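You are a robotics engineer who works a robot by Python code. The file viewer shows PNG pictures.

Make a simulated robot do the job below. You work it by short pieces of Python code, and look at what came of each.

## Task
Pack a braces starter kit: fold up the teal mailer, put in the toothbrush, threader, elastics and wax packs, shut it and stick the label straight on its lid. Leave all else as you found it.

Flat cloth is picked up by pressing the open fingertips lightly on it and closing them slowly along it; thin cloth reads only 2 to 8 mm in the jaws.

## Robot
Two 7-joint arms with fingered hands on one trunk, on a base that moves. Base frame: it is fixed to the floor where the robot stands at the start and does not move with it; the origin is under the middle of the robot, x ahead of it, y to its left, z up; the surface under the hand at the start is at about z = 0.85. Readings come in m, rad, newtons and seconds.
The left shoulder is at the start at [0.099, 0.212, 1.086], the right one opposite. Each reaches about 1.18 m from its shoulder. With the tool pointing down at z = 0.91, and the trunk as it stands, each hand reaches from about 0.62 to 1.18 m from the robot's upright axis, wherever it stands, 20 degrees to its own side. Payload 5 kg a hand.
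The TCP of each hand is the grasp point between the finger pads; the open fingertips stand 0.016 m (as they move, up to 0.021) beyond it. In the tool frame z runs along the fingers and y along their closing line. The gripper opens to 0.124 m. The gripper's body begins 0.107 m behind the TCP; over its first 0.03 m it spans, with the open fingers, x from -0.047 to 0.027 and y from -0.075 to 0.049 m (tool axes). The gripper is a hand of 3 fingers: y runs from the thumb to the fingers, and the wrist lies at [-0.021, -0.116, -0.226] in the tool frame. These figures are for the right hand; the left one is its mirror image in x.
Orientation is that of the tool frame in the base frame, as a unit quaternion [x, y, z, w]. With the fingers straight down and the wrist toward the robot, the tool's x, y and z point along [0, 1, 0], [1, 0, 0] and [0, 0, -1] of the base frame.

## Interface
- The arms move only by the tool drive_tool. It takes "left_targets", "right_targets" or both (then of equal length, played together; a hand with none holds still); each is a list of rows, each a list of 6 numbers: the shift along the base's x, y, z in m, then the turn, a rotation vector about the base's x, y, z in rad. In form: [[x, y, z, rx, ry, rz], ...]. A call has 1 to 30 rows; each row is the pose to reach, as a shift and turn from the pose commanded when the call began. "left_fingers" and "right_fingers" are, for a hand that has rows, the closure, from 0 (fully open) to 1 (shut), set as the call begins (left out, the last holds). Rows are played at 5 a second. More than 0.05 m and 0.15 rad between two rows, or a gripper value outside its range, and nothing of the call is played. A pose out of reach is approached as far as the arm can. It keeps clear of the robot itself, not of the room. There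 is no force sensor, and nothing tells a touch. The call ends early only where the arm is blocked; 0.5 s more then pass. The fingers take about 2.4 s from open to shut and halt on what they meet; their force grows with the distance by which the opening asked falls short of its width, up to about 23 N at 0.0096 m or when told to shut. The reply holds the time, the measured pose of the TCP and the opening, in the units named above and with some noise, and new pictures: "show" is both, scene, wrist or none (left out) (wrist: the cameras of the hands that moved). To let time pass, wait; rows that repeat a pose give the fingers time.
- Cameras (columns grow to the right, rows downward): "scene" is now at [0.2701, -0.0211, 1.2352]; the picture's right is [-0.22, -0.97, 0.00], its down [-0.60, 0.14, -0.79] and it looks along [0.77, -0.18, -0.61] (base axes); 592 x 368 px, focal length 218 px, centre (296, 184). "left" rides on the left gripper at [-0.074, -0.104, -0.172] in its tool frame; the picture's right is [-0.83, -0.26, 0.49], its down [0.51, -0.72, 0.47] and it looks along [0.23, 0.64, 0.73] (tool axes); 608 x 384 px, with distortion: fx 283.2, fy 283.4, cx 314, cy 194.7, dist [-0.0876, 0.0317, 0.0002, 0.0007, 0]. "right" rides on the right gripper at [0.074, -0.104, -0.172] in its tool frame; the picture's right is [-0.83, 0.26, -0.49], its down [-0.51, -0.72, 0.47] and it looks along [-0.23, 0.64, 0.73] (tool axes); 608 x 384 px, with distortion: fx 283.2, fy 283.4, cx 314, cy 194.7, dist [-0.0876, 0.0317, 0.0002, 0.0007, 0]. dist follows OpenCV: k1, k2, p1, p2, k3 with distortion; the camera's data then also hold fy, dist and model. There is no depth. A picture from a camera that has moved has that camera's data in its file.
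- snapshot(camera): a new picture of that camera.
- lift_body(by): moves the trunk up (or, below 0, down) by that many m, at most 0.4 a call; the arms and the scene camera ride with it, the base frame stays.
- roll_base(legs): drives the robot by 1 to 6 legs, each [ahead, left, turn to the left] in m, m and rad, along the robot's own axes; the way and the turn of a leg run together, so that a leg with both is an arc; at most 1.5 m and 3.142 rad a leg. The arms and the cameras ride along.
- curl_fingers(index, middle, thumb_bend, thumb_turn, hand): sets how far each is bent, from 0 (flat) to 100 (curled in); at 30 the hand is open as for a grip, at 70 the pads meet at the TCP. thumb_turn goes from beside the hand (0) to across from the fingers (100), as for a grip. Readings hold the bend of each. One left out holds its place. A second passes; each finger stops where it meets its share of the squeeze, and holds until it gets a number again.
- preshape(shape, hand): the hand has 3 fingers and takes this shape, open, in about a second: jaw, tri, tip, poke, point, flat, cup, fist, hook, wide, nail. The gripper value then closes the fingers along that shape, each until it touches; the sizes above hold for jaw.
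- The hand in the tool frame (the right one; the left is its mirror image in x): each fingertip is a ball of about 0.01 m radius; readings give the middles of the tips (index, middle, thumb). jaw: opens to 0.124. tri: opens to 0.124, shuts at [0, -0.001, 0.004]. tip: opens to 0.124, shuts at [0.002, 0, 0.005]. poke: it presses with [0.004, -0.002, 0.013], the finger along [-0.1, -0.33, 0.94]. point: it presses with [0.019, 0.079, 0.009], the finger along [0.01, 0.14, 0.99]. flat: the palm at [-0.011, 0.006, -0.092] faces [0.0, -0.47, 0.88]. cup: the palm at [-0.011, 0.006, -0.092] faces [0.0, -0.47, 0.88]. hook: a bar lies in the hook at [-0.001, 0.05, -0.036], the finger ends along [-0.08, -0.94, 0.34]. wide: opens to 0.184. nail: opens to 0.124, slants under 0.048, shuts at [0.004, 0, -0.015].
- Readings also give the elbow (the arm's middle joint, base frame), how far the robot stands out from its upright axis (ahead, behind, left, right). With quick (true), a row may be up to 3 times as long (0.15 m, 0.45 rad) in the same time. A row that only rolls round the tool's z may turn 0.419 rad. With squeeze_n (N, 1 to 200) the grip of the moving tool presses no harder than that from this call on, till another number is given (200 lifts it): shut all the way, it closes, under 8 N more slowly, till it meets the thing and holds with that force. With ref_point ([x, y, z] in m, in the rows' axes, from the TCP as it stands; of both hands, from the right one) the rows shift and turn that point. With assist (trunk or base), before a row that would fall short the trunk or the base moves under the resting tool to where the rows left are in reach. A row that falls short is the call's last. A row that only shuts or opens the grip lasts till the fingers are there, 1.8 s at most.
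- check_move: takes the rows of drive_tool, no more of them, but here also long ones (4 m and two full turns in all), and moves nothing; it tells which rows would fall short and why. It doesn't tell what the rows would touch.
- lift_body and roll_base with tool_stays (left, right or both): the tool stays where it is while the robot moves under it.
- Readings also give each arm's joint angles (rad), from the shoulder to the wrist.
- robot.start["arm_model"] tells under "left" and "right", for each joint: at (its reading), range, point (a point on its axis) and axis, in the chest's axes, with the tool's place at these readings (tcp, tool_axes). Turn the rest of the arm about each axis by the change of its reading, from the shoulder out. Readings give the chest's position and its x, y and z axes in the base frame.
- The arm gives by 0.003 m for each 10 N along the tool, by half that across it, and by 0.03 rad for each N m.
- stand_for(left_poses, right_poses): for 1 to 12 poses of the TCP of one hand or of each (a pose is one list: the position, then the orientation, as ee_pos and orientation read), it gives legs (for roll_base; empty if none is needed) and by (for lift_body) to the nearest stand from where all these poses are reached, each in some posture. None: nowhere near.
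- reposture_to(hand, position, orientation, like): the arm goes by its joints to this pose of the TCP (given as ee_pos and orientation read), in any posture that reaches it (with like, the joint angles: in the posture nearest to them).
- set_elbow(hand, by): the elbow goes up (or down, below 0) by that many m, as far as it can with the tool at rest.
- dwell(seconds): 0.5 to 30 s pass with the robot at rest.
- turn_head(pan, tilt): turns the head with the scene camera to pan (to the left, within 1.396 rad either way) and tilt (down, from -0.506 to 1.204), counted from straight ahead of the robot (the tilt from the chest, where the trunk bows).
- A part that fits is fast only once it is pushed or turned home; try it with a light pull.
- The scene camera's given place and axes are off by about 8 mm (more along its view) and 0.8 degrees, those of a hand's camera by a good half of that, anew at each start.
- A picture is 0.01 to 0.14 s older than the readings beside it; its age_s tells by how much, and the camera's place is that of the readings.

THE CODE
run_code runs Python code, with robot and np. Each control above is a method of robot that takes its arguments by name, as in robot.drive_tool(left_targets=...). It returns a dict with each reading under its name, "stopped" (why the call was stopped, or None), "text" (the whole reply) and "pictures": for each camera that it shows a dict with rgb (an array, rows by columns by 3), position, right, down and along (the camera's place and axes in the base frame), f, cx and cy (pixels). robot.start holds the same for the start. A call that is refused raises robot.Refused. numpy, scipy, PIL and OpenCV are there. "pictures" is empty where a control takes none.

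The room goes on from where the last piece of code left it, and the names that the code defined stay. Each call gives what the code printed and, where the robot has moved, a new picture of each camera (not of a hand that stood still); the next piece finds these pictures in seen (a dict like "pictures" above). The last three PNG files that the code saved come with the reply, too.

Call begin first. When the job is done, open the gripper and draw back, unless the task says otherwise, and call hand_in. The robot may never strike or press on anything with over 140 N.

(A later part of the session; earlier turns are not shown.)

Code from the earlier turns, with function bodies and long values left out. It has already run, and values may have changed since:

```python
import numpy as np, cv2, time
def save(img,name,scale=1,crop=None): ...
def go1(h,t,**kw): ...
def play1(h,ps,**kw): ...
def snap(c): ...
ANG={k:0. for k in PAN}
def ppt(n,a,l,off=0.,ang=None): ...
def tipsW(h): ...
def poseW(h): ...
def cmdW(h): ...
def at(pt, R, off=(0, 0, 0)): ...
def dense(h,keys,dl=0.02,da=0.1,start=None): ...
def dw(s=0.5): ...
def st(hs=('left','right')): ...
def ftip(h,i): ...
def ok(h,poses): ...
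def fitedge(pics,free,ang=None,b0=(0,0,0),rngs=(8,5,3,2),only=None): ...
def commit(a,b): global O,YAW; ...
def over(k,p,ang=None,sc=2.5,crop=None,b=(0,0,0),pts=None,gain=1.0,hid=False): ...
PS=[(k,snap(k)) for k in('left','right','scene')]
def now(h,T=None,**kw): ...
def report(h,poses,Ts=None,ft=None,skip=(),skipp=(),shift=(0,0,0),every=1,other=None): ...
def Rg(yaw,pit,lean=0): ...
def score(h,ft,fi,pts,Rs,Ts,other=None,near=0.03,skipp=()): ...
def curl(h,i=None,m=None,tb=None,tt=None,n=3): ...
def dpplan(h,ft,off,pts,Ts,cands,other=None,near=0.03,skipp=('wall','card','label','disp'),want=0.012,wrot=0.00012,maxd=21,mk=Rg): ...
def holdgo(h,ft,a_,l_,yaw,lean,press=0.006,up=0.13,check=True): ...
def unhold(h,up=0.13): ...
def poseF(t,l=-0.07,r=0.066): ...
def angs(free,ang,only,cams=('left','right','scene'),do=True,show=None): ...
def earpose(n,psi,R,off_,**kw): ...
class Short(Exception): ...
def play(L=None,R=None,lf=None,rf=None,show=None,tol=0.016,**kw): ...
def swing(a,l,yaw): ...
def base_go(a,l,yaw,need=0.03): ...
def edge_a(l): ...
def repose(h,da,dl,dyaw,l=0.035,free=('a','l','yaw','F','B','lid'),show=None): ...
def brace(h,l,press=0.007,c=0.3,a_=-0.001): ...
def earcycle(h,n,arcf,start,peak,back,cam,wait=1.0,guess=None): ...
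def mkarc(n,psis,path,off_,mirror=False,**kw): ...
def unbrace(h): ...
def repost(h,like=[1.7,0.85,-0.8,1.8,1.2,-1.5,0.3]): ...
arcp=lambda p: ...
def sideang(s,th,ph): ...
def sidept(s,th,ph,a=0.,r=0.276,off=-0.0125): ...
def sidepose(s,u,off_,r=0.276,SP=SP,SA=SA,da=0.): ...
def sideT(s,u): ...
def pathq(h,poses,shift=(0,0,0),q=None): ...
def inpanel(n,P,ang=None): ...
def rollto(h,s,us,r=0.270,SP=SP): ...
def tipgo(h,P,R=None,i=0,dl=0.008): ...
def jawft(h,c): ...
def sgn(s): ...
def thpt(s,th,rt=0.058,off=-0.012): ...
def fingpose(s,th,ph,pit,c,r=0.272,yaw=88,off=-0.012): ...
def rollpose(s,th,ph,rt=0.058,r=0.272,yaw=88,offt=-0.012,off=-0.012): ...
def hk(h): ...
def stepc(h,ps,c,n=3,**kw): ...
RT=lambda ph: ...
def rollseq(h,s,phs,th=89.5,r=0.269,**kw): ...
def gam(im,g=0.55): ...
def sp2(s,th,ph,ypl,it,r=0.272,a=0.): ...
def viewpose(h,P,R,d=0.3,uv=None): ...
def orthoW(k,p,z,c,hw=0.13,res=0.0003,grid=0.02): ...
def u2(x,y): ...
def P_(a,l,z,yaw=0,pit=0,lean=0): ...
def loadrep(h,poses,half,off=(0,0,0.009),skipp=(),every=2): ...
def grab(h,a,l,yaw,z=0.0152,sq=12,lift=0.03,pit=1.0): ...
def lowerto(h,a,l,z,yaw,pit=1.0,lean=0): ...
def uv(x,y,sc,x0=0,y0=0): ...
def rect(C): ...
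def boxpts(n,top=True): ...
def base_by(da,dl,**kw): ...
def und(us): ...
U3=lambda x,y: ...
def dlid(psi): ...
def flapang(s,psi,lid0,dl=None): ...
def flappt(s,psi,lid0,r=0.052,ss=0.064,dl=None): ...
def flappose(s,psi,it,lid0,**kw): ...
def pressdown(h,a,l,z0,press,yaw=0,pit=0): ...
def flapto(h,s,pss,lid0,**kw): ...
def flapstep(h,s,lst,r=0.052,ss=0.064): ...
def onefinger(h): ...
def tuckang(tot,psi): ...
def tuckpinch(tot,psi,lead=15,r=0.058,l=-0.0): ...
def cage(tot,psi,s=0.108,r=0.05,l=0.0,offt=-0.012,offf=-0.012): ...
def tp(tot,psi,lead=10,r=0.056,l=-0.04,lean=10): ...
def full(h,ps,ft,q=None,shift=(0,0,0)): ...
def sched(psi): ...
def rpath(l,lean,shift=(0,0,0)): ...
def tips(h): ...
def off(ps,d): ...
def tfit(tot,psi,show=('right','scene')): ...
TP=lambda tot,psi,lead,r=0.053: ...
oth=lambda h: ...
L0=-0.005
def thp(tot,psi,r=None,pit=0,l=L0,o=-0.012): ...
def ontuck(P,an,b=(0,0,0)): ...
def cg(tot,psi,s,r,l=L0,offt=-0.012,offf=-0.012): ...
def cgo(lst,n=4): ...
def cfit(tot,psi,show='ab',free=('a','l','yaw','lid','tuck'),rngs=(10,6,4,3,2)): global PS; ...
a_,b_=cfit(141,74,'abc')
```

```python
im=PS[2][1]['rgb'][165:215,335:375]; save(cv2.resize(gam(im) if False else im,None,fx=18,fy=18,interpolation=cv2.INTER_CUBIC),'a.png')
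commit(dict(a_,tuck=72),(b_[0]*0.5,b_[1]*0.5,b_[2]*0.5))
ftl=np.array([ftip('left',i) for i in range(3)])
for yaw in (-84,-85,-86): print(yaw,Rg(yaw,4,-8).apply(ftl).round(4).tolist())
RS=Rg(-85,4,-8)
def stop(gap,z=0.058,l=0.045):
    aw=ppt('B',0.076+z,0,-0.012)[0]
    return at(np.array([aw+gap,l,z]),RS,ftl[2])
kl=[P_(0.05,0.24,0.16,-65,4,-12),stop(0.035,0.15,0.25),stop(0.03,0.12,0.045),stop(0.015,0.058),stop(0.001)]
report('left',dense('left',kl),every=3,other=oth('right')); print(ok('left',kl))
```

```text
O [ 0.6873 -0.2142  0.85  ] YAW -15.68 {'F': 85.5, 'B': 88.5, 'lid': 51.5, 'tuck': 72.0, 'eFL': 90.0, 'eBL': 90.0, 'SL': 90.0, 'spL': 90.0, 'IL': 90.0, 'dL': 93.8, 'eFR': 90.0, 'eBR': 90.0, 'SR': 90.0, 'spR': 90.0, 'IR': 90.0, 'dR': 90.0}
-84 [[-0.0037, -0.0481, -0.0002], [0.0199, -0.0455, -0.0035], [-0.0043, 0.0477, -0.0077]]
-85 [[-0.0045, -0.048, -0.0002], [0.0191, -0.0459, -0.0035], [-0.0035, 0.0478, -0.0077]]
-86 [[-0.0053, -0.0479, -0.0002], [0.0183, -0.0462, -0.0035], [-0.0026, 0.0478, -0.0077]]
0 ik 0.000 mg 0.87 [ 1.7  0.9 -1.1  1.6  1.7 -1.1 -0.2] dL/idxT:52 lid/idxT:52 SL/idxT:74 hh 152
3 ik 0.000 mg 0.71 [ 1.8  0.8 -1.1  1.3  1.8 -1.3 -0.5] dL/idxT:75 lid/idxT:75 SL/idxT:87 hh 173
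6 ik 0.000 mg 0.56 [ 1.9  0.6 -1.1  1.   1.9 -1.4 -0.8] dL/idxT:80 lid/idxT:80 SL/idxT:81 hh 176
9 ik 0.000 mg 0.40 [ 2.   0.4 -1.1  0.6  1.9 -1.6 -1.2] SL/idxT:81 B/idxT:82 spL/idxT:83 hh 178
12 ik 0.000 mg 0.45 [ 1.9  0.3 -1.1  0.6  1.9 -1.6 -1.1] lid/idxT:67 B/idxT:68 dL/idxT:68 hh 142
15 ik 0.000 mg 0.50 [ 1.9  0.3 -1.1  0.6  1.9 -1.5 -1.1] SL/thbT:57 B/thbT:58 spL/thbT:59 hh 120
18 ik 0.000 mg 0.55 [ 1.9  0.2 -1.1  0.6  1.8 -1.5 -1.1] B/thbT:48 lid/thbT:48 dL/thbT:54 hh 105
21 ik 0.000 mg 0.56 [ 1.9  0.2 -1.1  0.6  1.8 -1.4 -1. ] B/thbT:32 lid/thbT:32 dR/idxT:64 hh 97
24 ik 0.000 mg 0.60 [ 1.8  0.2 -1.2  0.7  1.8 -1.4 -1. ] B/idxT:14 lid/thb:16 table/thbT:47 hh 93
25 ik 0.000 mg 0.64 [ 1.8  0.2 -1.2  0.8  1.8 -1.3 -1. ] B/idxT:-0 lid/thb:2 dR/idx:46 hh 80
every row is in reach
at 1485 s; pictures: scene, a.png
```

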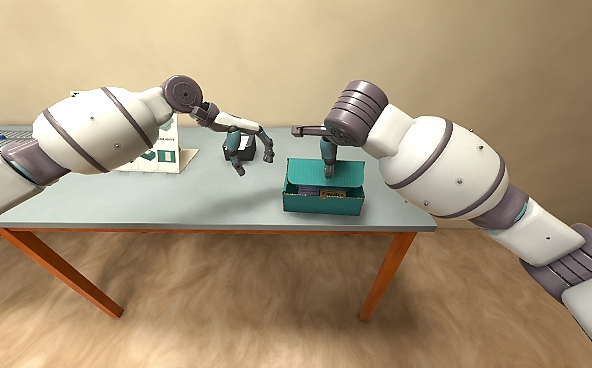

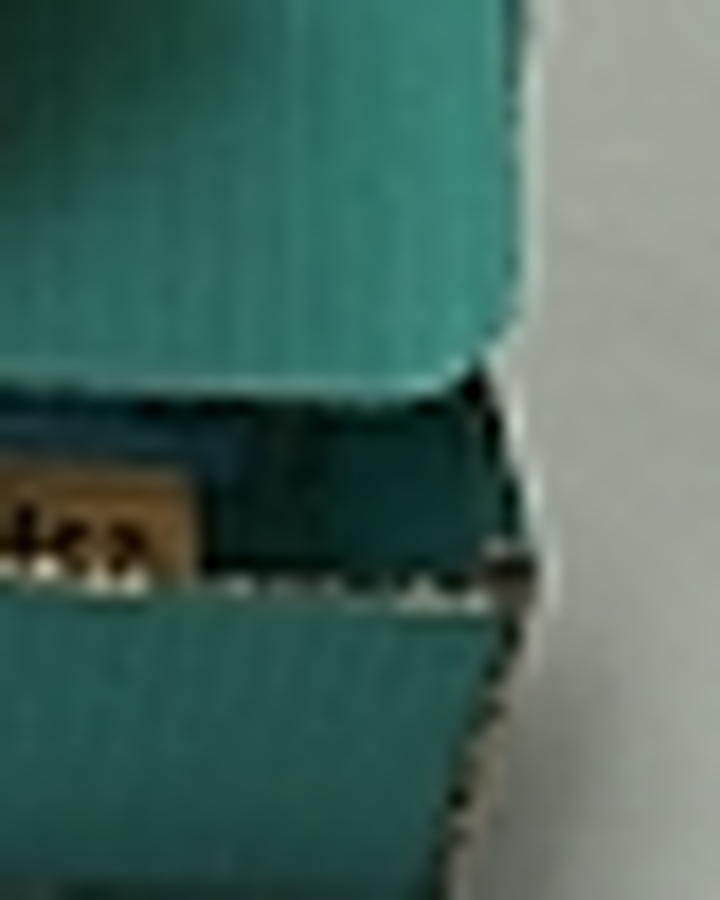

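```python
RS=Rg(-84.3,4,-8)
kl=[P_(0.05,0.24,0.16,-65,4,-12),stop(0.03,0.15,0.2),stop(0.025,0.12,0.045),stop(0.012,0.058)]
play1('left',dense('left',kl)); dw(0.5); e=poseW('left')[0]-cmdW('left')[0]; print(e)
go1('left',off(stop(0.0005),-e),dl=0.003); dw(0.5); st(); now('left',T=None)
a_,b_=cfit(140,72,'abc')
```

```text
[-0.     -0.0015  0.001 ]
left W [ 0.0924 -0.0014  0.064 ] err mm [-1.7 -0.2 -0.7] rot [ 0.   0.3 -0.1] gap 0.0725 bend [46.0, 46.0, 48.0, 100.0] 
   tips [[0.0884, -0.0495, 0.0638], [0.1119, -0.0471, 0.0604], [0.0867, 0.0457, 0.0572]] 
   q [1.829, 0.246, -1.155, 0.822, 1.817, -1.342, -0.962] elb [-0.27  0.32  0.26]
right W [-0.0489 -0.0058  0.1738] err mm [-2.  -0.4  2.1] rot [-0.1  0.  -0.2] gap 0.0496 bend [54.0, 54.0, 53.0, 100.0] 
   tips [[-0.0138, 0.0023, 0.1745], [-0.014, -0.0203, 0.1751], [-0.0848, -0.0064, 0.1644]] 
   q [1.621, 0.539, -0.983, 2.016, 0.548, -1.693, 1.052] elb [-0.35 -0.4   0.19]
left B/thbT:-3 lid/thb:-1 base/thbT:45 tb/thbT:46
edgefit {'a': -1.1, 'l': -0.2, 'yaw': -0.1, 'lid': 52.1, 'tuck': 70.6} n 432 med 0.3
tot 140.6
tuck r -0.0191 off -0.0184 | lid s 0.1273 off 0.0119
tuck r -0.0193 off -0.0177 | lid s 0.1279 off 0.0123
tuck r 0.0468 off 0.0098 | lid s 0.1758 off -0.0409
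at 1492 s; pictures: scene, left, a.png, b.png, c.png
```

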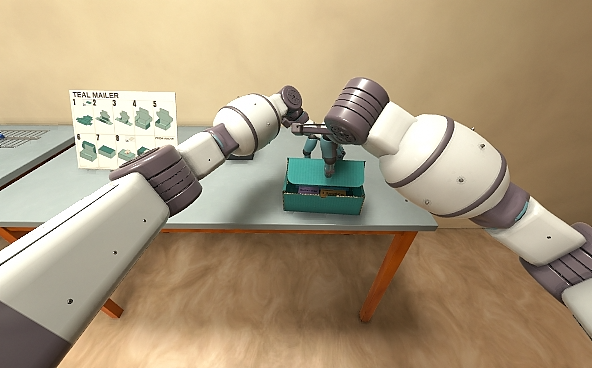

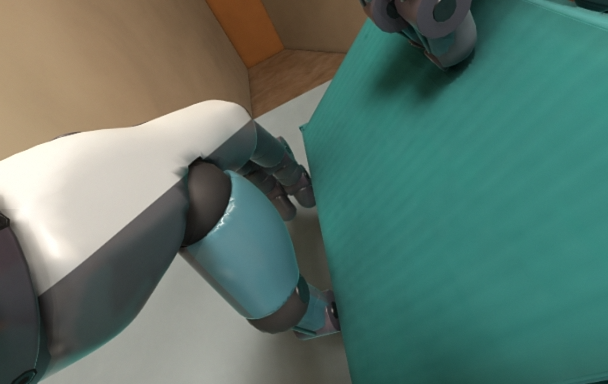

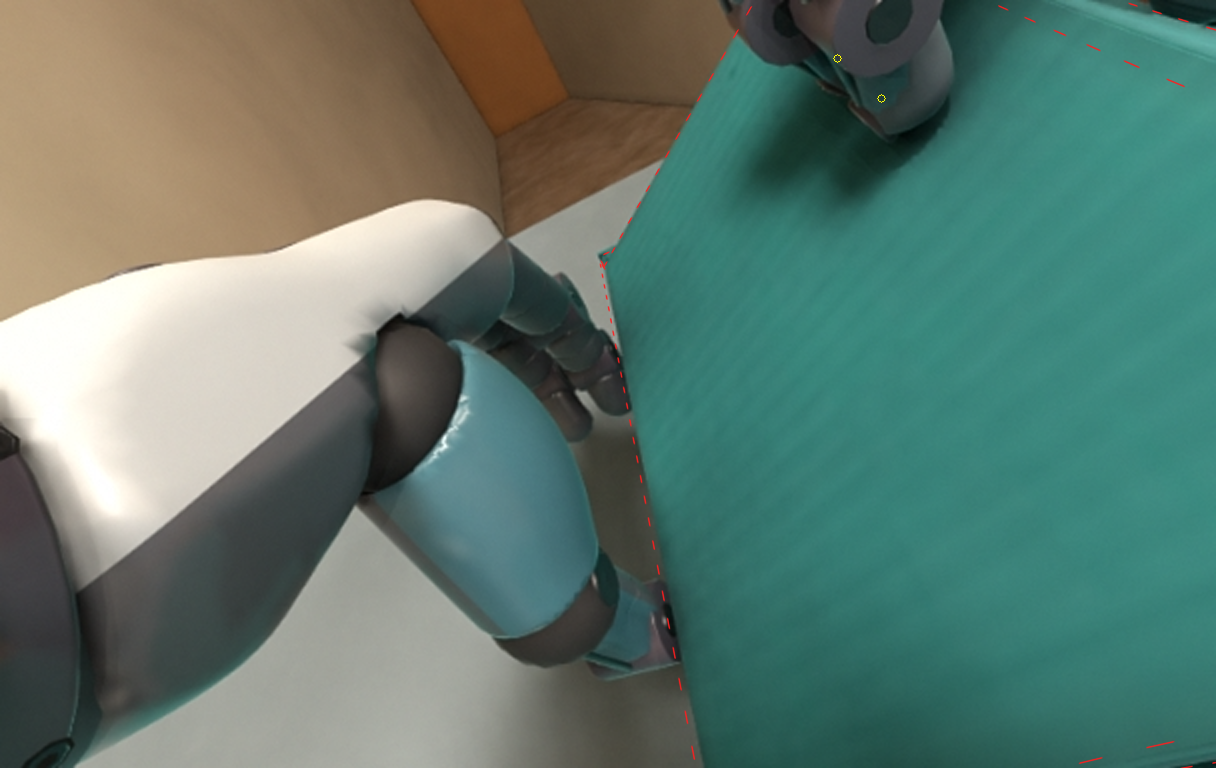

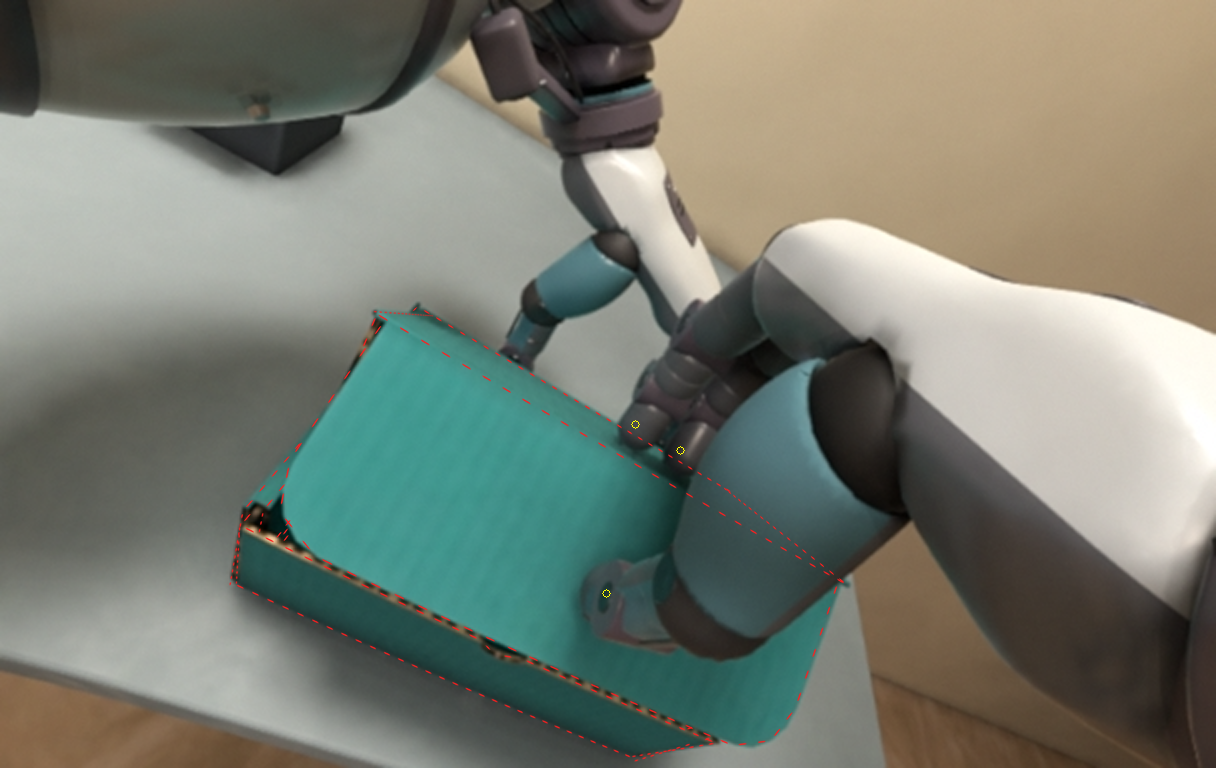

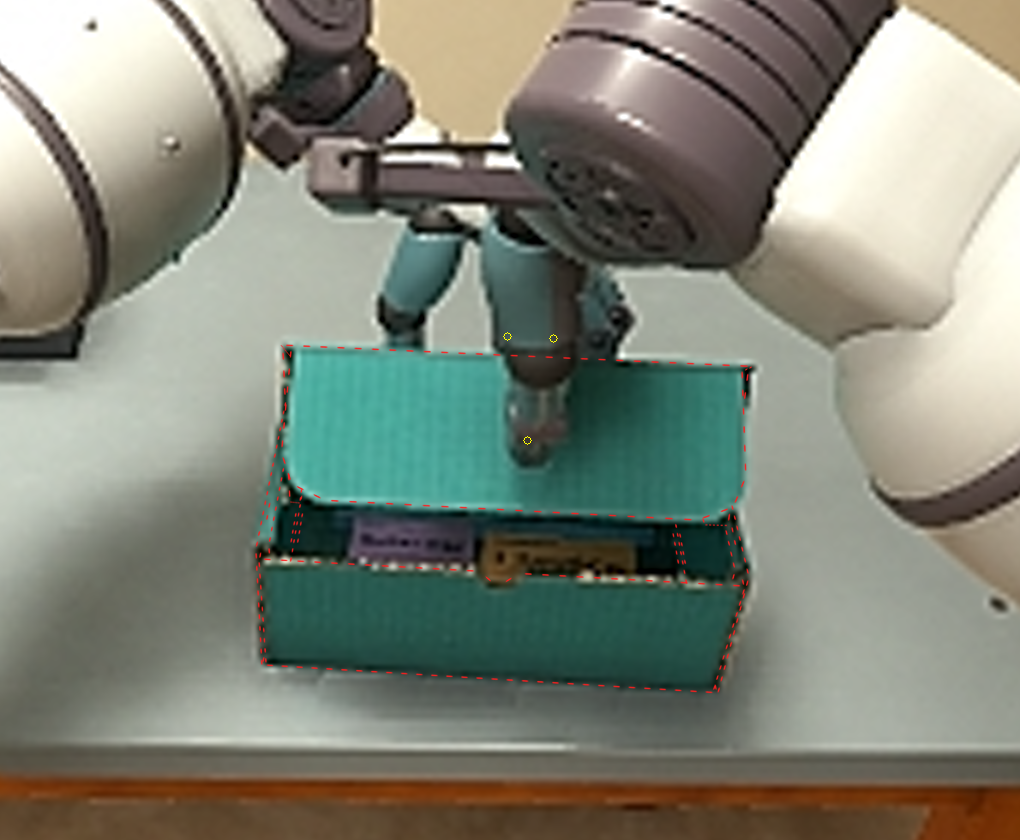

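```python
def cg(tot,psi,s,r,l=L0,offt=-0.010,offf=-0.012): 
    ps_,c_,pit_=cage(tot,psi,s=s,r=r,l=l,offt=offt,offf=offf); return off(ps_,CO),c_,pit_
CO=np.array([0.001,0,-0.001])
cgo([(142,80,0.126,0.045),(144,88,0.124,0.045),(145,96,0.122,0.045)]); st()
a_,b_=cfit(145,92,'bc',free=('a','yaw','lid','tuck'))
print('tip',ppt('tuck',0.387,0,-0.0015,a_).round(4),'F in',ppt('F',-0.158,0.05,0.0015,a_).round(4))
```

```text
(142, 80, 0.126, 0.045) c 0.60 pit 14.0
(144, 88, 0.124, 0.045) c 0.61 pit 19.7
(145, 96, 0.122, 0.045) c 0.62 pit 24.4
left W [ 0.0926 -0.0014  0.0646] err mm [-1.5 -0.2 -0.1] rot [ 0.   0.2 -0.2] gap 0.0737 bend [46.0, 46.0, 46.0, 99.0] 
   tips [[0.0885, -0.0494, 0.0644], [0.112, -0.0471, 0.0611], [0.0878, 0.0464, 0.0577]] 
   q [1.826, 0.241, -1.157, 0.813, 1.817, -1.344, -0.97] elb [-0.26  0.32  0.26]
right W [-0.0489 -0.004   0.1544] err mm [-2.8  1.   1.3] rot [ 0.  -0.   0.1] gap 0.048 bend [55.0, 55.0, 55.0, 100.0] 
   tips [[-0.0171, 0.0045, 0.1637], [-0.0172, -0.0193, 0.1639], [-0.0791, -0.004, 0.1363]] 
   q [1.531, 0.593, -1.063, 2.128, 0.236, -1.566, 1.14] elb [-0.37 -0.42  0.16]
edgefit {'a': -0.8, 'yaw': -0.2, 'lid': 57.7, 'tuck': 87.9} n 286 med 0.3
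tot 146.2
tuck r -0.0144 off -0.0279 | lid s 0.1226 off 0.0133
tuck r -0.0145 off -0.0277 | lid s 0.1228 off 0.0135
tuck r 0.0441 off 0.0063 | lid s 0.1589 off -0.0439
tip [-0.0937  0.      0.1068] F in [-0.0809  0.05    0.0834]
at 1497 s; pictures: scene, right, b.png, c.png
```

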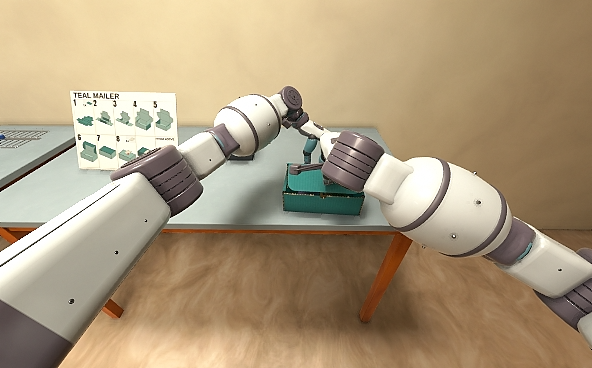

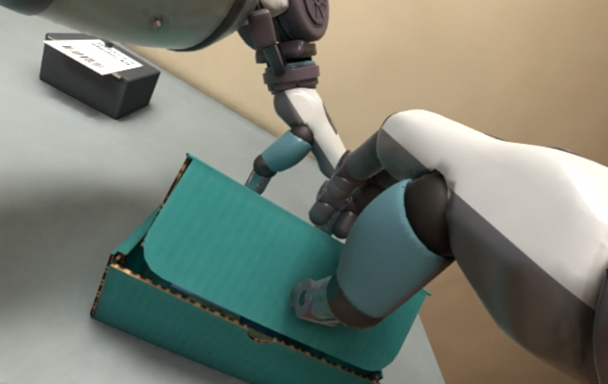

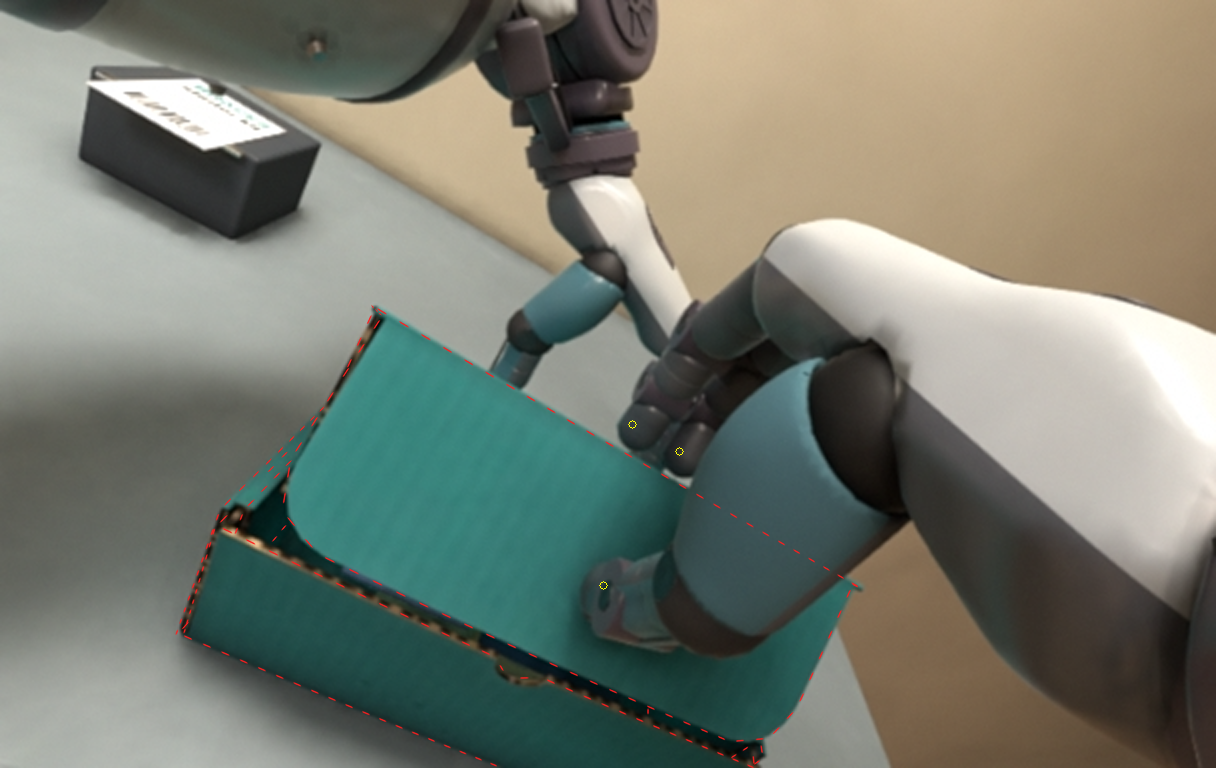

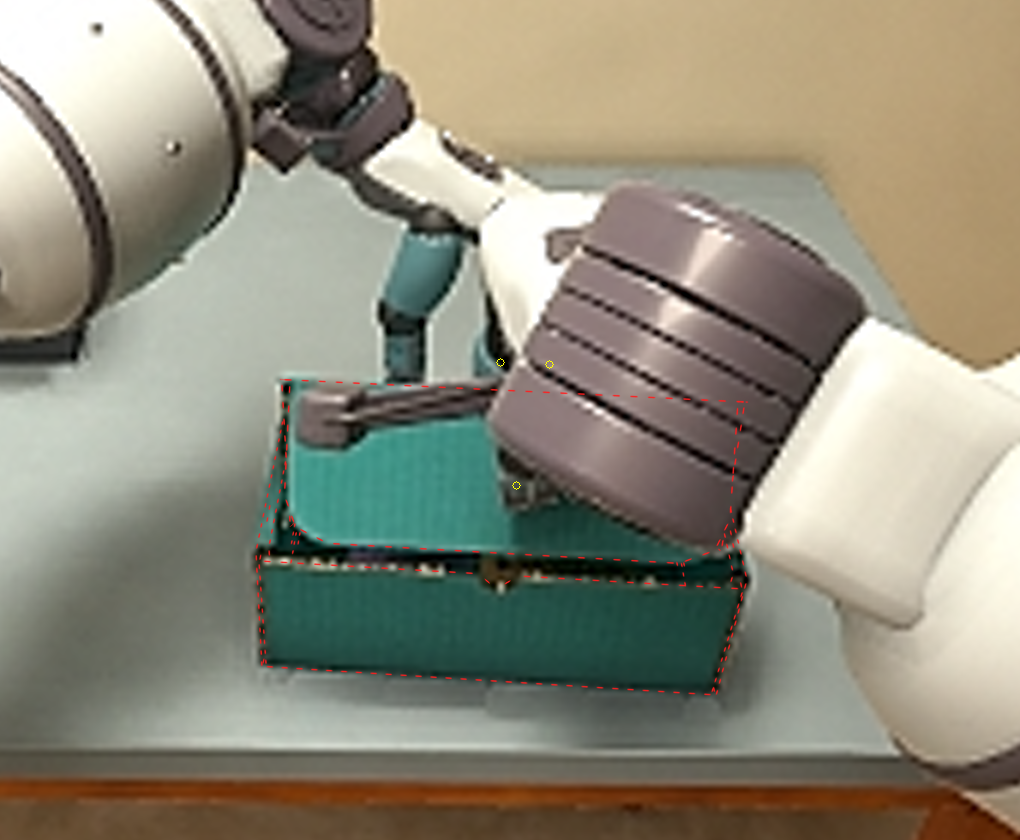

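```python
cgo([(146,103,0.120,0.045),(147,110,0.118,0.045)]); st()
a_,b_=cfit(147,103,'bc',free=('a','yaw','lid','tuck'))
print('tip',ppt('tuck',0.387,0,-0.0015,a_).round(4),'F in',ppt('F',-0.158,0.05,0.0015,a_).round(4))
```

```text
(146, 103, 0.12, 0.045) c 0.63 pit 28.2
(147, 110, 0.118, 0.045) c 0.65 pit 31.9
left W [ 0.0939 -0.0017  0.0649] err mm [-0.2 -0.5  0.2] rot [ 0.   0.2 -0.2] gap 0.0751 bend [46.0, 46.0, 45.0, 99.0] 
   tips [[0.0898, -0.0497, 0.0647], [0.1134, -0.0474, 0.0614], [0.0889, 0.0462, 0.0576]] 
   q [1.824, 0.239, -1.157, 0.81, 1.817, -1.344, -0.974] elb [-0.27  0.32  0.26]
right W [-0.0443 -0.0059  0.1462] err mm [-1.9 -0.9  1.8] rot [0.1 0.  0.1] gap 0.0444 bend [56.0, 56.0, 56.0, 100.0] 
   tips [[-0.0149, 0.0021, 0.1586], [-0.0153, -0.0215, 0.1583], [-0.0704, -0.0056, 0.125]] 
   q [1.487, 0.618, -1.108, 2.15, 0.059, -1.487, 1.194] elb [-0.39 -0.44  0.15]
edgefit {'a': -2.4, 'yaw': 0.3, 'lid': 59.5, 'tuck': 102.5} n 266 med 0.3
tot 148.0
tuck r -0.0069 off -0.0372 | lid s 0.1162 off 0.0148
tuck r -0.0064 off -0.0369 | lid s 0.1163 off 0.0143
tuck r 0.0433 off 0.0039 | lid s 0.1454 off -0.0432
tip [-0.0769  0.      0.0925] F in [-0.0809  0.05    0.0834]
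at 1500 s; pictures: scene, right, b.png, c.png
```

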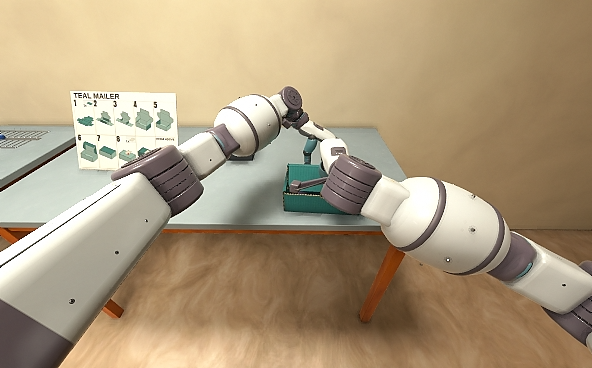

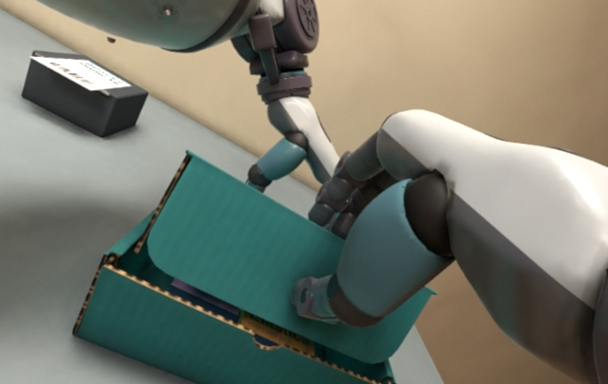

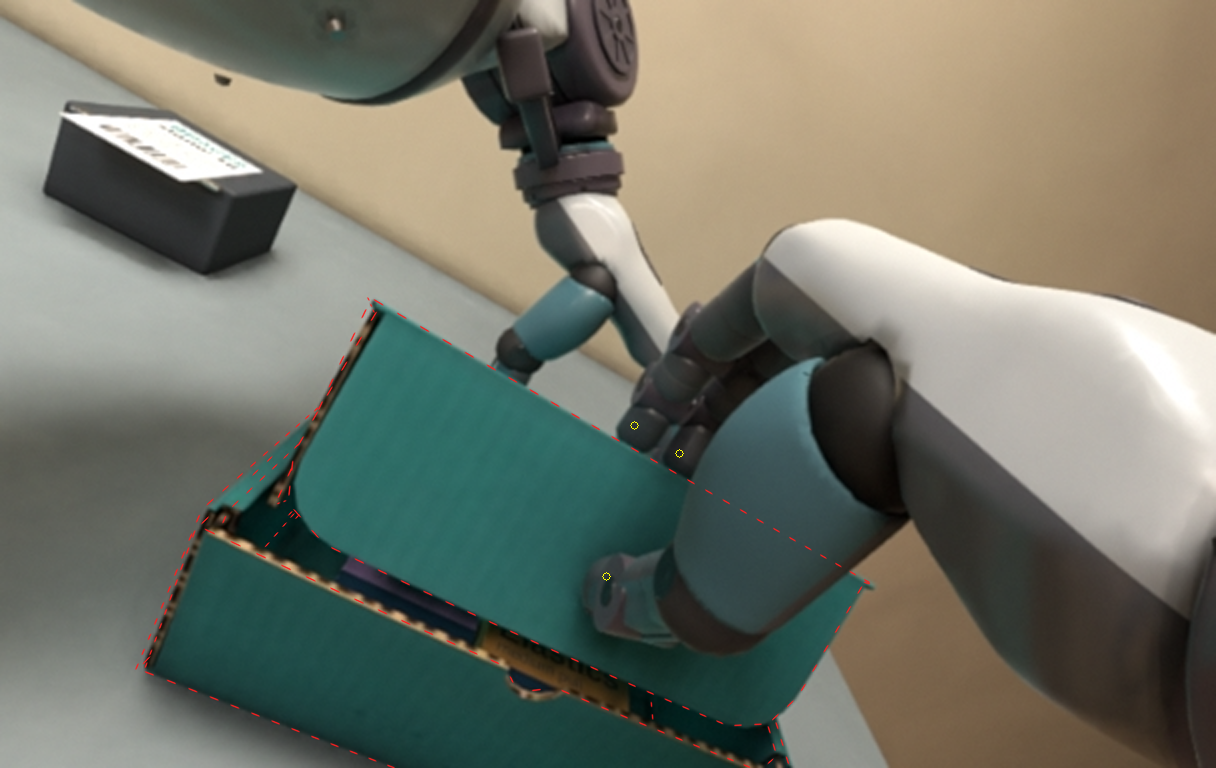

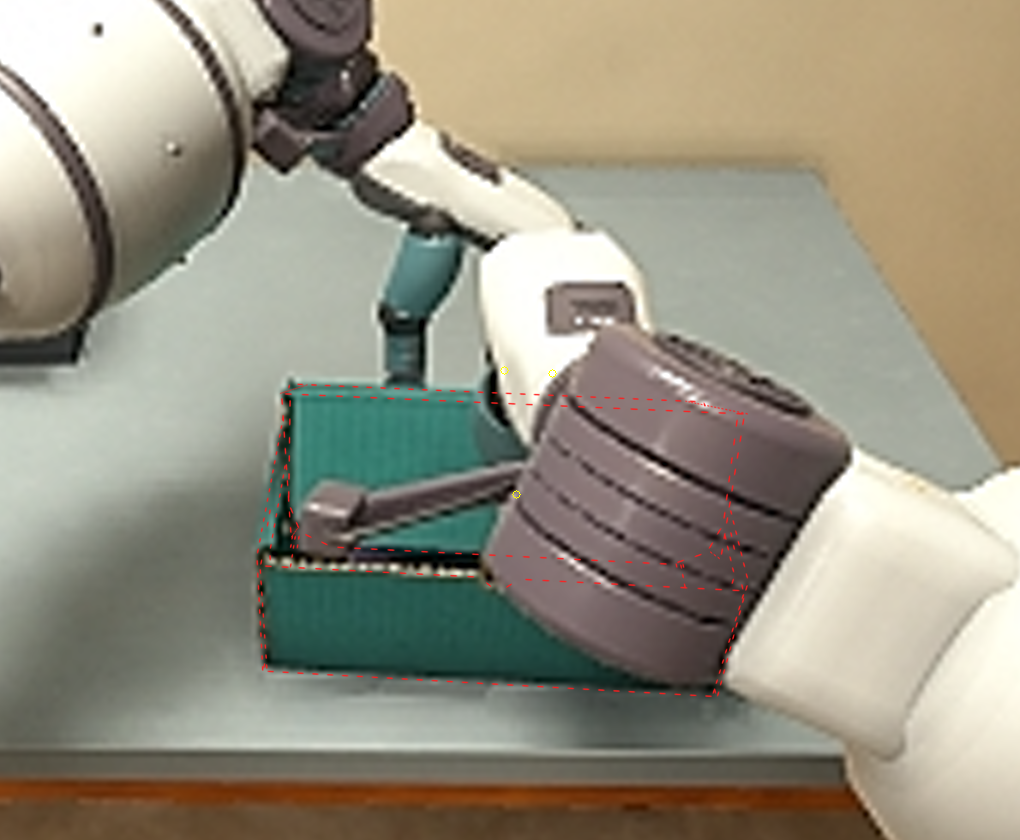

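```python
print(ok('right',[cg(150,111,0.118,0.045)[0],cg(156,110,0.118,0.044)[0]]))
cgo([(150,111,0.118,0.045),(153,111,0.118,0.045)]); st(['right'])
a_,b_=cfit(154,104,'b',free=('a','yaw','lid','tuck'))
print('tip',ppt('tuck',0.387,0,-0.0015,a_).round(4),'F in',ppt('F',-0.158,0.05,0.0015,a_).round(4))
save(cv2.resize(PS[1][1]['rgb'][170:384,40:440],None,fx=3.5,fy=3.5,interpolation=cv2.INTER_CUBIC),'c.png')
```

```text
every row is in reach
(150, 111, 0.118, 0.045) c 0.65 pit 35.5
(153, 111, 0.118, 0.045) c 0.65 pit 38.5
right W [-0.051  -0.0042  0.1328] err mm [-3.3  0.8  1.6] rot [0.1 0.3 0.2] gap 0.0441 bend [56.0, 56.0, 56.0, 100.0] 
   tips [[-0.0232, 0.0039, 0.1484], [-0.0224, -0.019, 0.1486], [-0.0747, -0.0044, 0.1091]] 
   q [1.442, 0.637, -1.157, 2.175, -0.113, -1.442, 1.25] elb [-0.4  -0.44  0.13]
edgefit {'a': -1.3, 'yaw': 0.0, 'lid': 64.8, 'tuck': 106.1} n 293 med 0.3
tot 153.3
tuck r -0.0025 off -0.0349 | lid s 0.1182 off 0.0121
tuck r -0.0029 off -0.0356 | lid s 0.1176 off 0.0127
tuck r 0.0456 off 0.0085 | lid s 0.1465 off -0.0462
tip [-0.0723  0.      0.0769] F in [-0.0809  0.05    0.0834]
at 1503 s; pictures: scene, right, b.png, c.png
```

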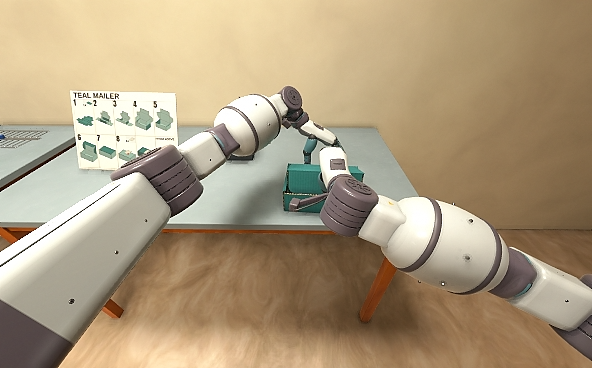

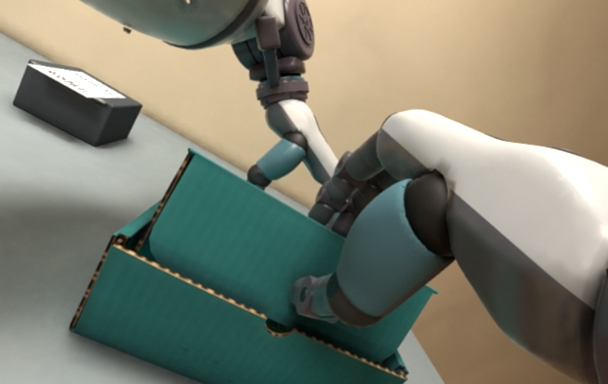

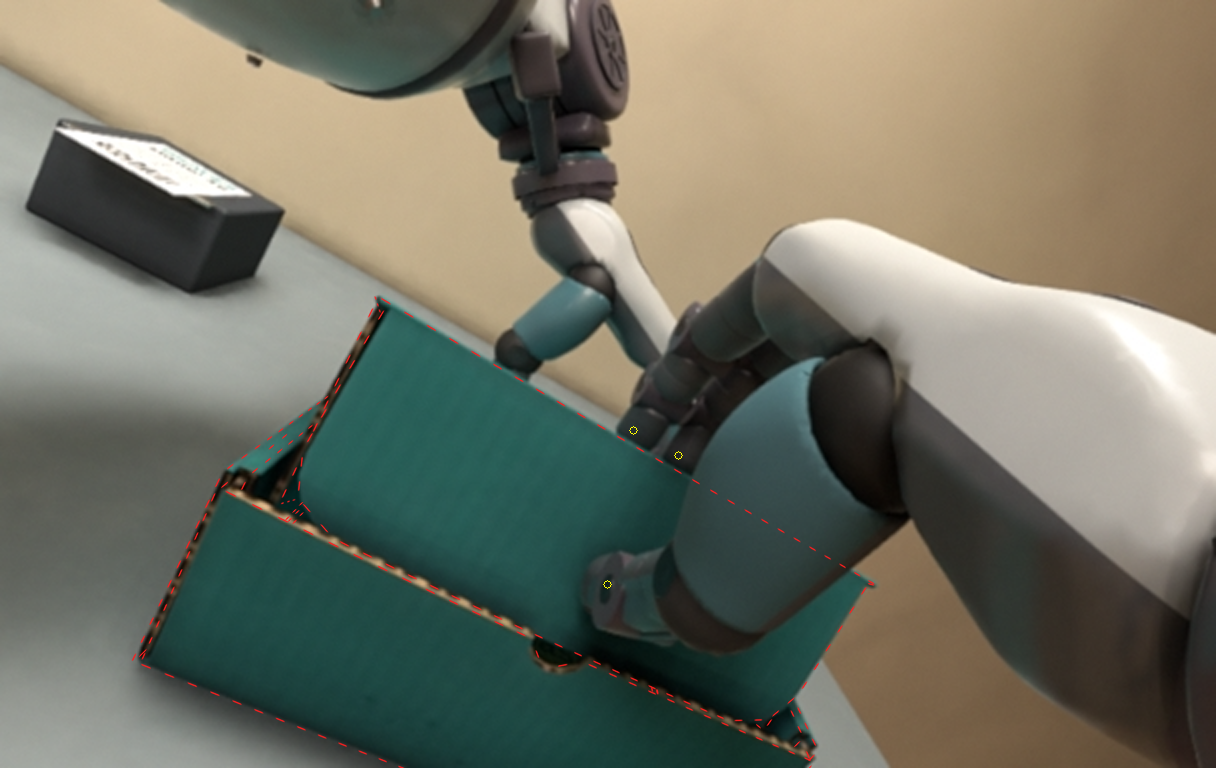

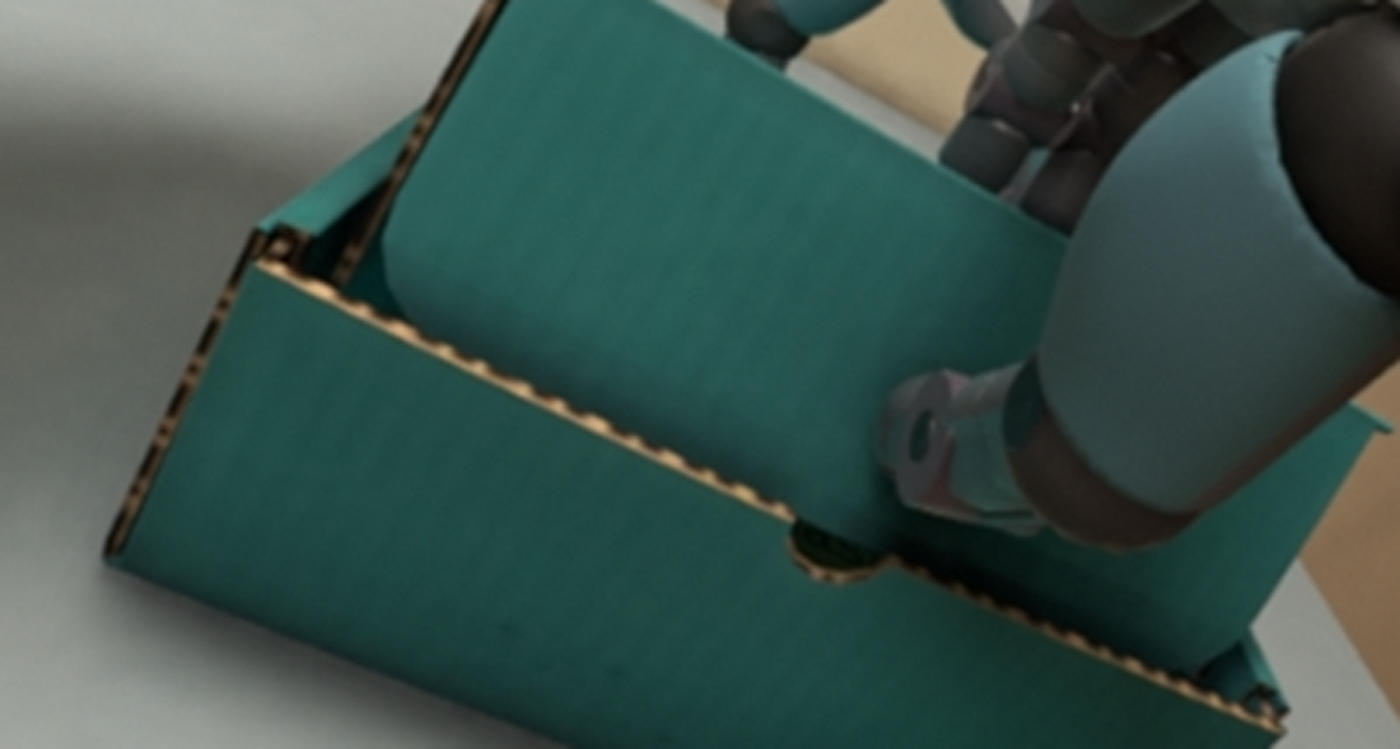

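```python
cgo([(156,109,0.119,0.042),(159,106,0.120,0.038)]); st(['right'])
def fp(tot,s,pit,c,l=L0,o=-0.012):
    return off(at(ppt('lid',0.159+s,l,o,tuckang(tot,100)),Rg(0,pit,0),jawft('right',c)[:2].mean(0)*[0,1,1]),CO)
for x in [(160,0.121,36,0.62),(162,0.122,30,0.56),(165,0.123,24,0.5)]:
    stepc('right',fp(*x),x[3],4)
dw(0.6); st(['right'])
a_,b_=cfit(165,98,'b',free=('a','yaw','lid','tuck'))
print('tip',ppt('tuck',0.387,0,-0.0015,a_).round(4),'F in',ppt('F',-0.158,0.05,0.0015,a_).round(4))
```

```text
(156, 109, 0.119, 0.042) c 0.67 pit 39.2
(159, 106, 0.12, 0.038) c 0.68 pit 38.6
right W [-0.0575 -0.0052  0.122 ] err mm [-3.2 -0.2 -0.3] rot [0.2 0.  0.2] gap 0.0388 bend [57.0, 58.0, 58.0, 100.0] 
   tips [[-0.0315, 0.0037, 0.1363], [-0.0316, -0.022, 0.1379], [-0.0779, -0.005, 0.1002]] 
   q [1.419, 0.641, -1.164, 2.183, -0.145, -1.438, 1.26] elb [-0.41 -0.44  0.13]
right W [-0.0778 -0.0053  0.1172] err mm [-1.8 -0.3  2.4] rot [ 0.  -0.1  0.4] gap 0.0618 bend [50.0, 50.0, 51.0, 100.0] 
   tips [[-0.0396, 0.0034, 0.1294], [-0.0385, -0.0214, 0.1292], [-0.1146, -0.0067, 0.0965]] 
   q [1.464, 0.618, -1.096, 2.182, 0.173, -1.56, 1.178] elb [-0.39 -0.44  0.14]
edgefit {'a': -4.9, 'yaw': 0.8, 'lid': 74.9, 'tuck': 111.8} n 307 med 0.36
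tot 163.4
tuck r 0.0011 off -0.0318 | lid s 0.1210 off 0.0108
tuck r 0.0014 off -0.0329 | lid s 0.1199 off 0.0109
tuck r 0.0272 off 0.0459 | lid s 0.1835 off -0.0422
tip [-0.0611  0.      0.0508] F in [-0.0809  0.05    0.0834]
at 1511 s; pictures: scene, right, b.png
```

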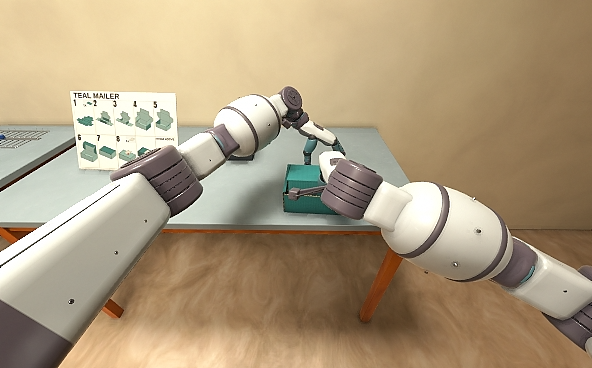

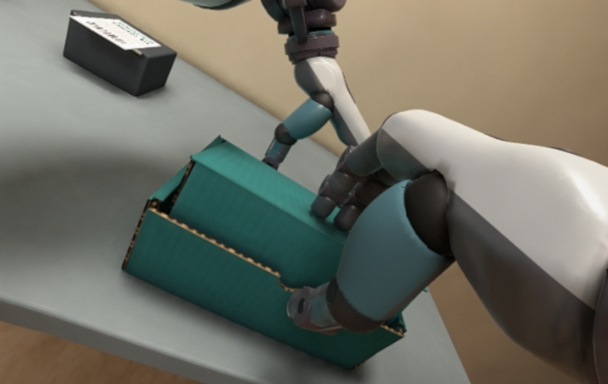

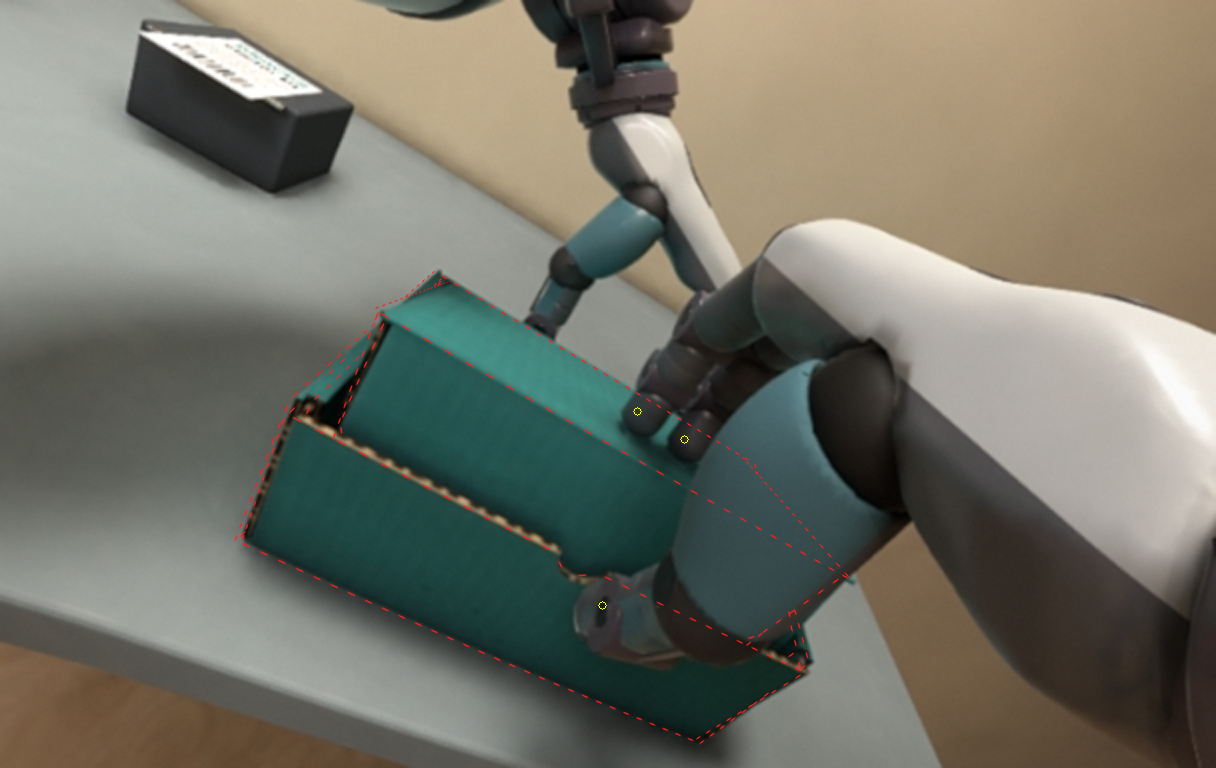

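```python
for x in [(169,0.124,20,0.5),(173,0.125,18,0.5),(177,0.126,16,0.5),(180,0.126,15,0.5)]:
    stepc('right',fp(*x),x[3],4)
dw(0.6); st()
ANG['tuck']=90
a_,b_=cfit(179,90,'abc',free=('a','l','yaw','lid','F'),rngs=(6,4,3,2))
```

```text
left W [ 0.0937 -0.0019  0.0644] err mm [-0.4 -0.7 -0.3] rot [-0.1  0.3  0. ] gap 0.0739 bend [46.0, 46.0, 46.0, 100.0] 
   tips [[0.0894, -0.0485, 0.0643], [0.1138, -0.0465, 0.0607], [0.0889, 0.0454, 0.0576]] 
   q [1.822, 0.243, -1.157, 0.815, 1.815, -1.34, -0.967] elb [-0.27  0.32  0.26]
right W [-0.0893 -0.0055  0.0911] err mm [-1.5 -0.5  1.4] rot [-0.1 -0.1  0.2] gap 0.0617 bend [50.0, 51.0, 51.0, 100.0] 
   tips [[-0.0496, 0.0031, 0.0971], [-0.0493, -0.0201, 0.096], [-0.1289, -0.0068, 0.0765]] 
   q [1.464, 0.602, -1.075, 2.145, 0.321, -1.609, 1.152] elb [-0.39 -0.43  0.14]
edgefit {'a': -4.6, 'l': -0.3, 'yaw': 0.6, 'lid': 91.7, 'F': 87.5} n 326 med 0.29
tot 180.2
tuck r -0.0132 off -0.0279 | lid s 0.1231 off 0.0132
tuck r -0.0120 off -0.0282 | lid s 0.1228 off 0.0120
tuck r 0.0072 off 0.0515 | lid s 0.2025 off -0.0072
at 1516 s; pictures: scene, right, a.png, b.png, c.png
```

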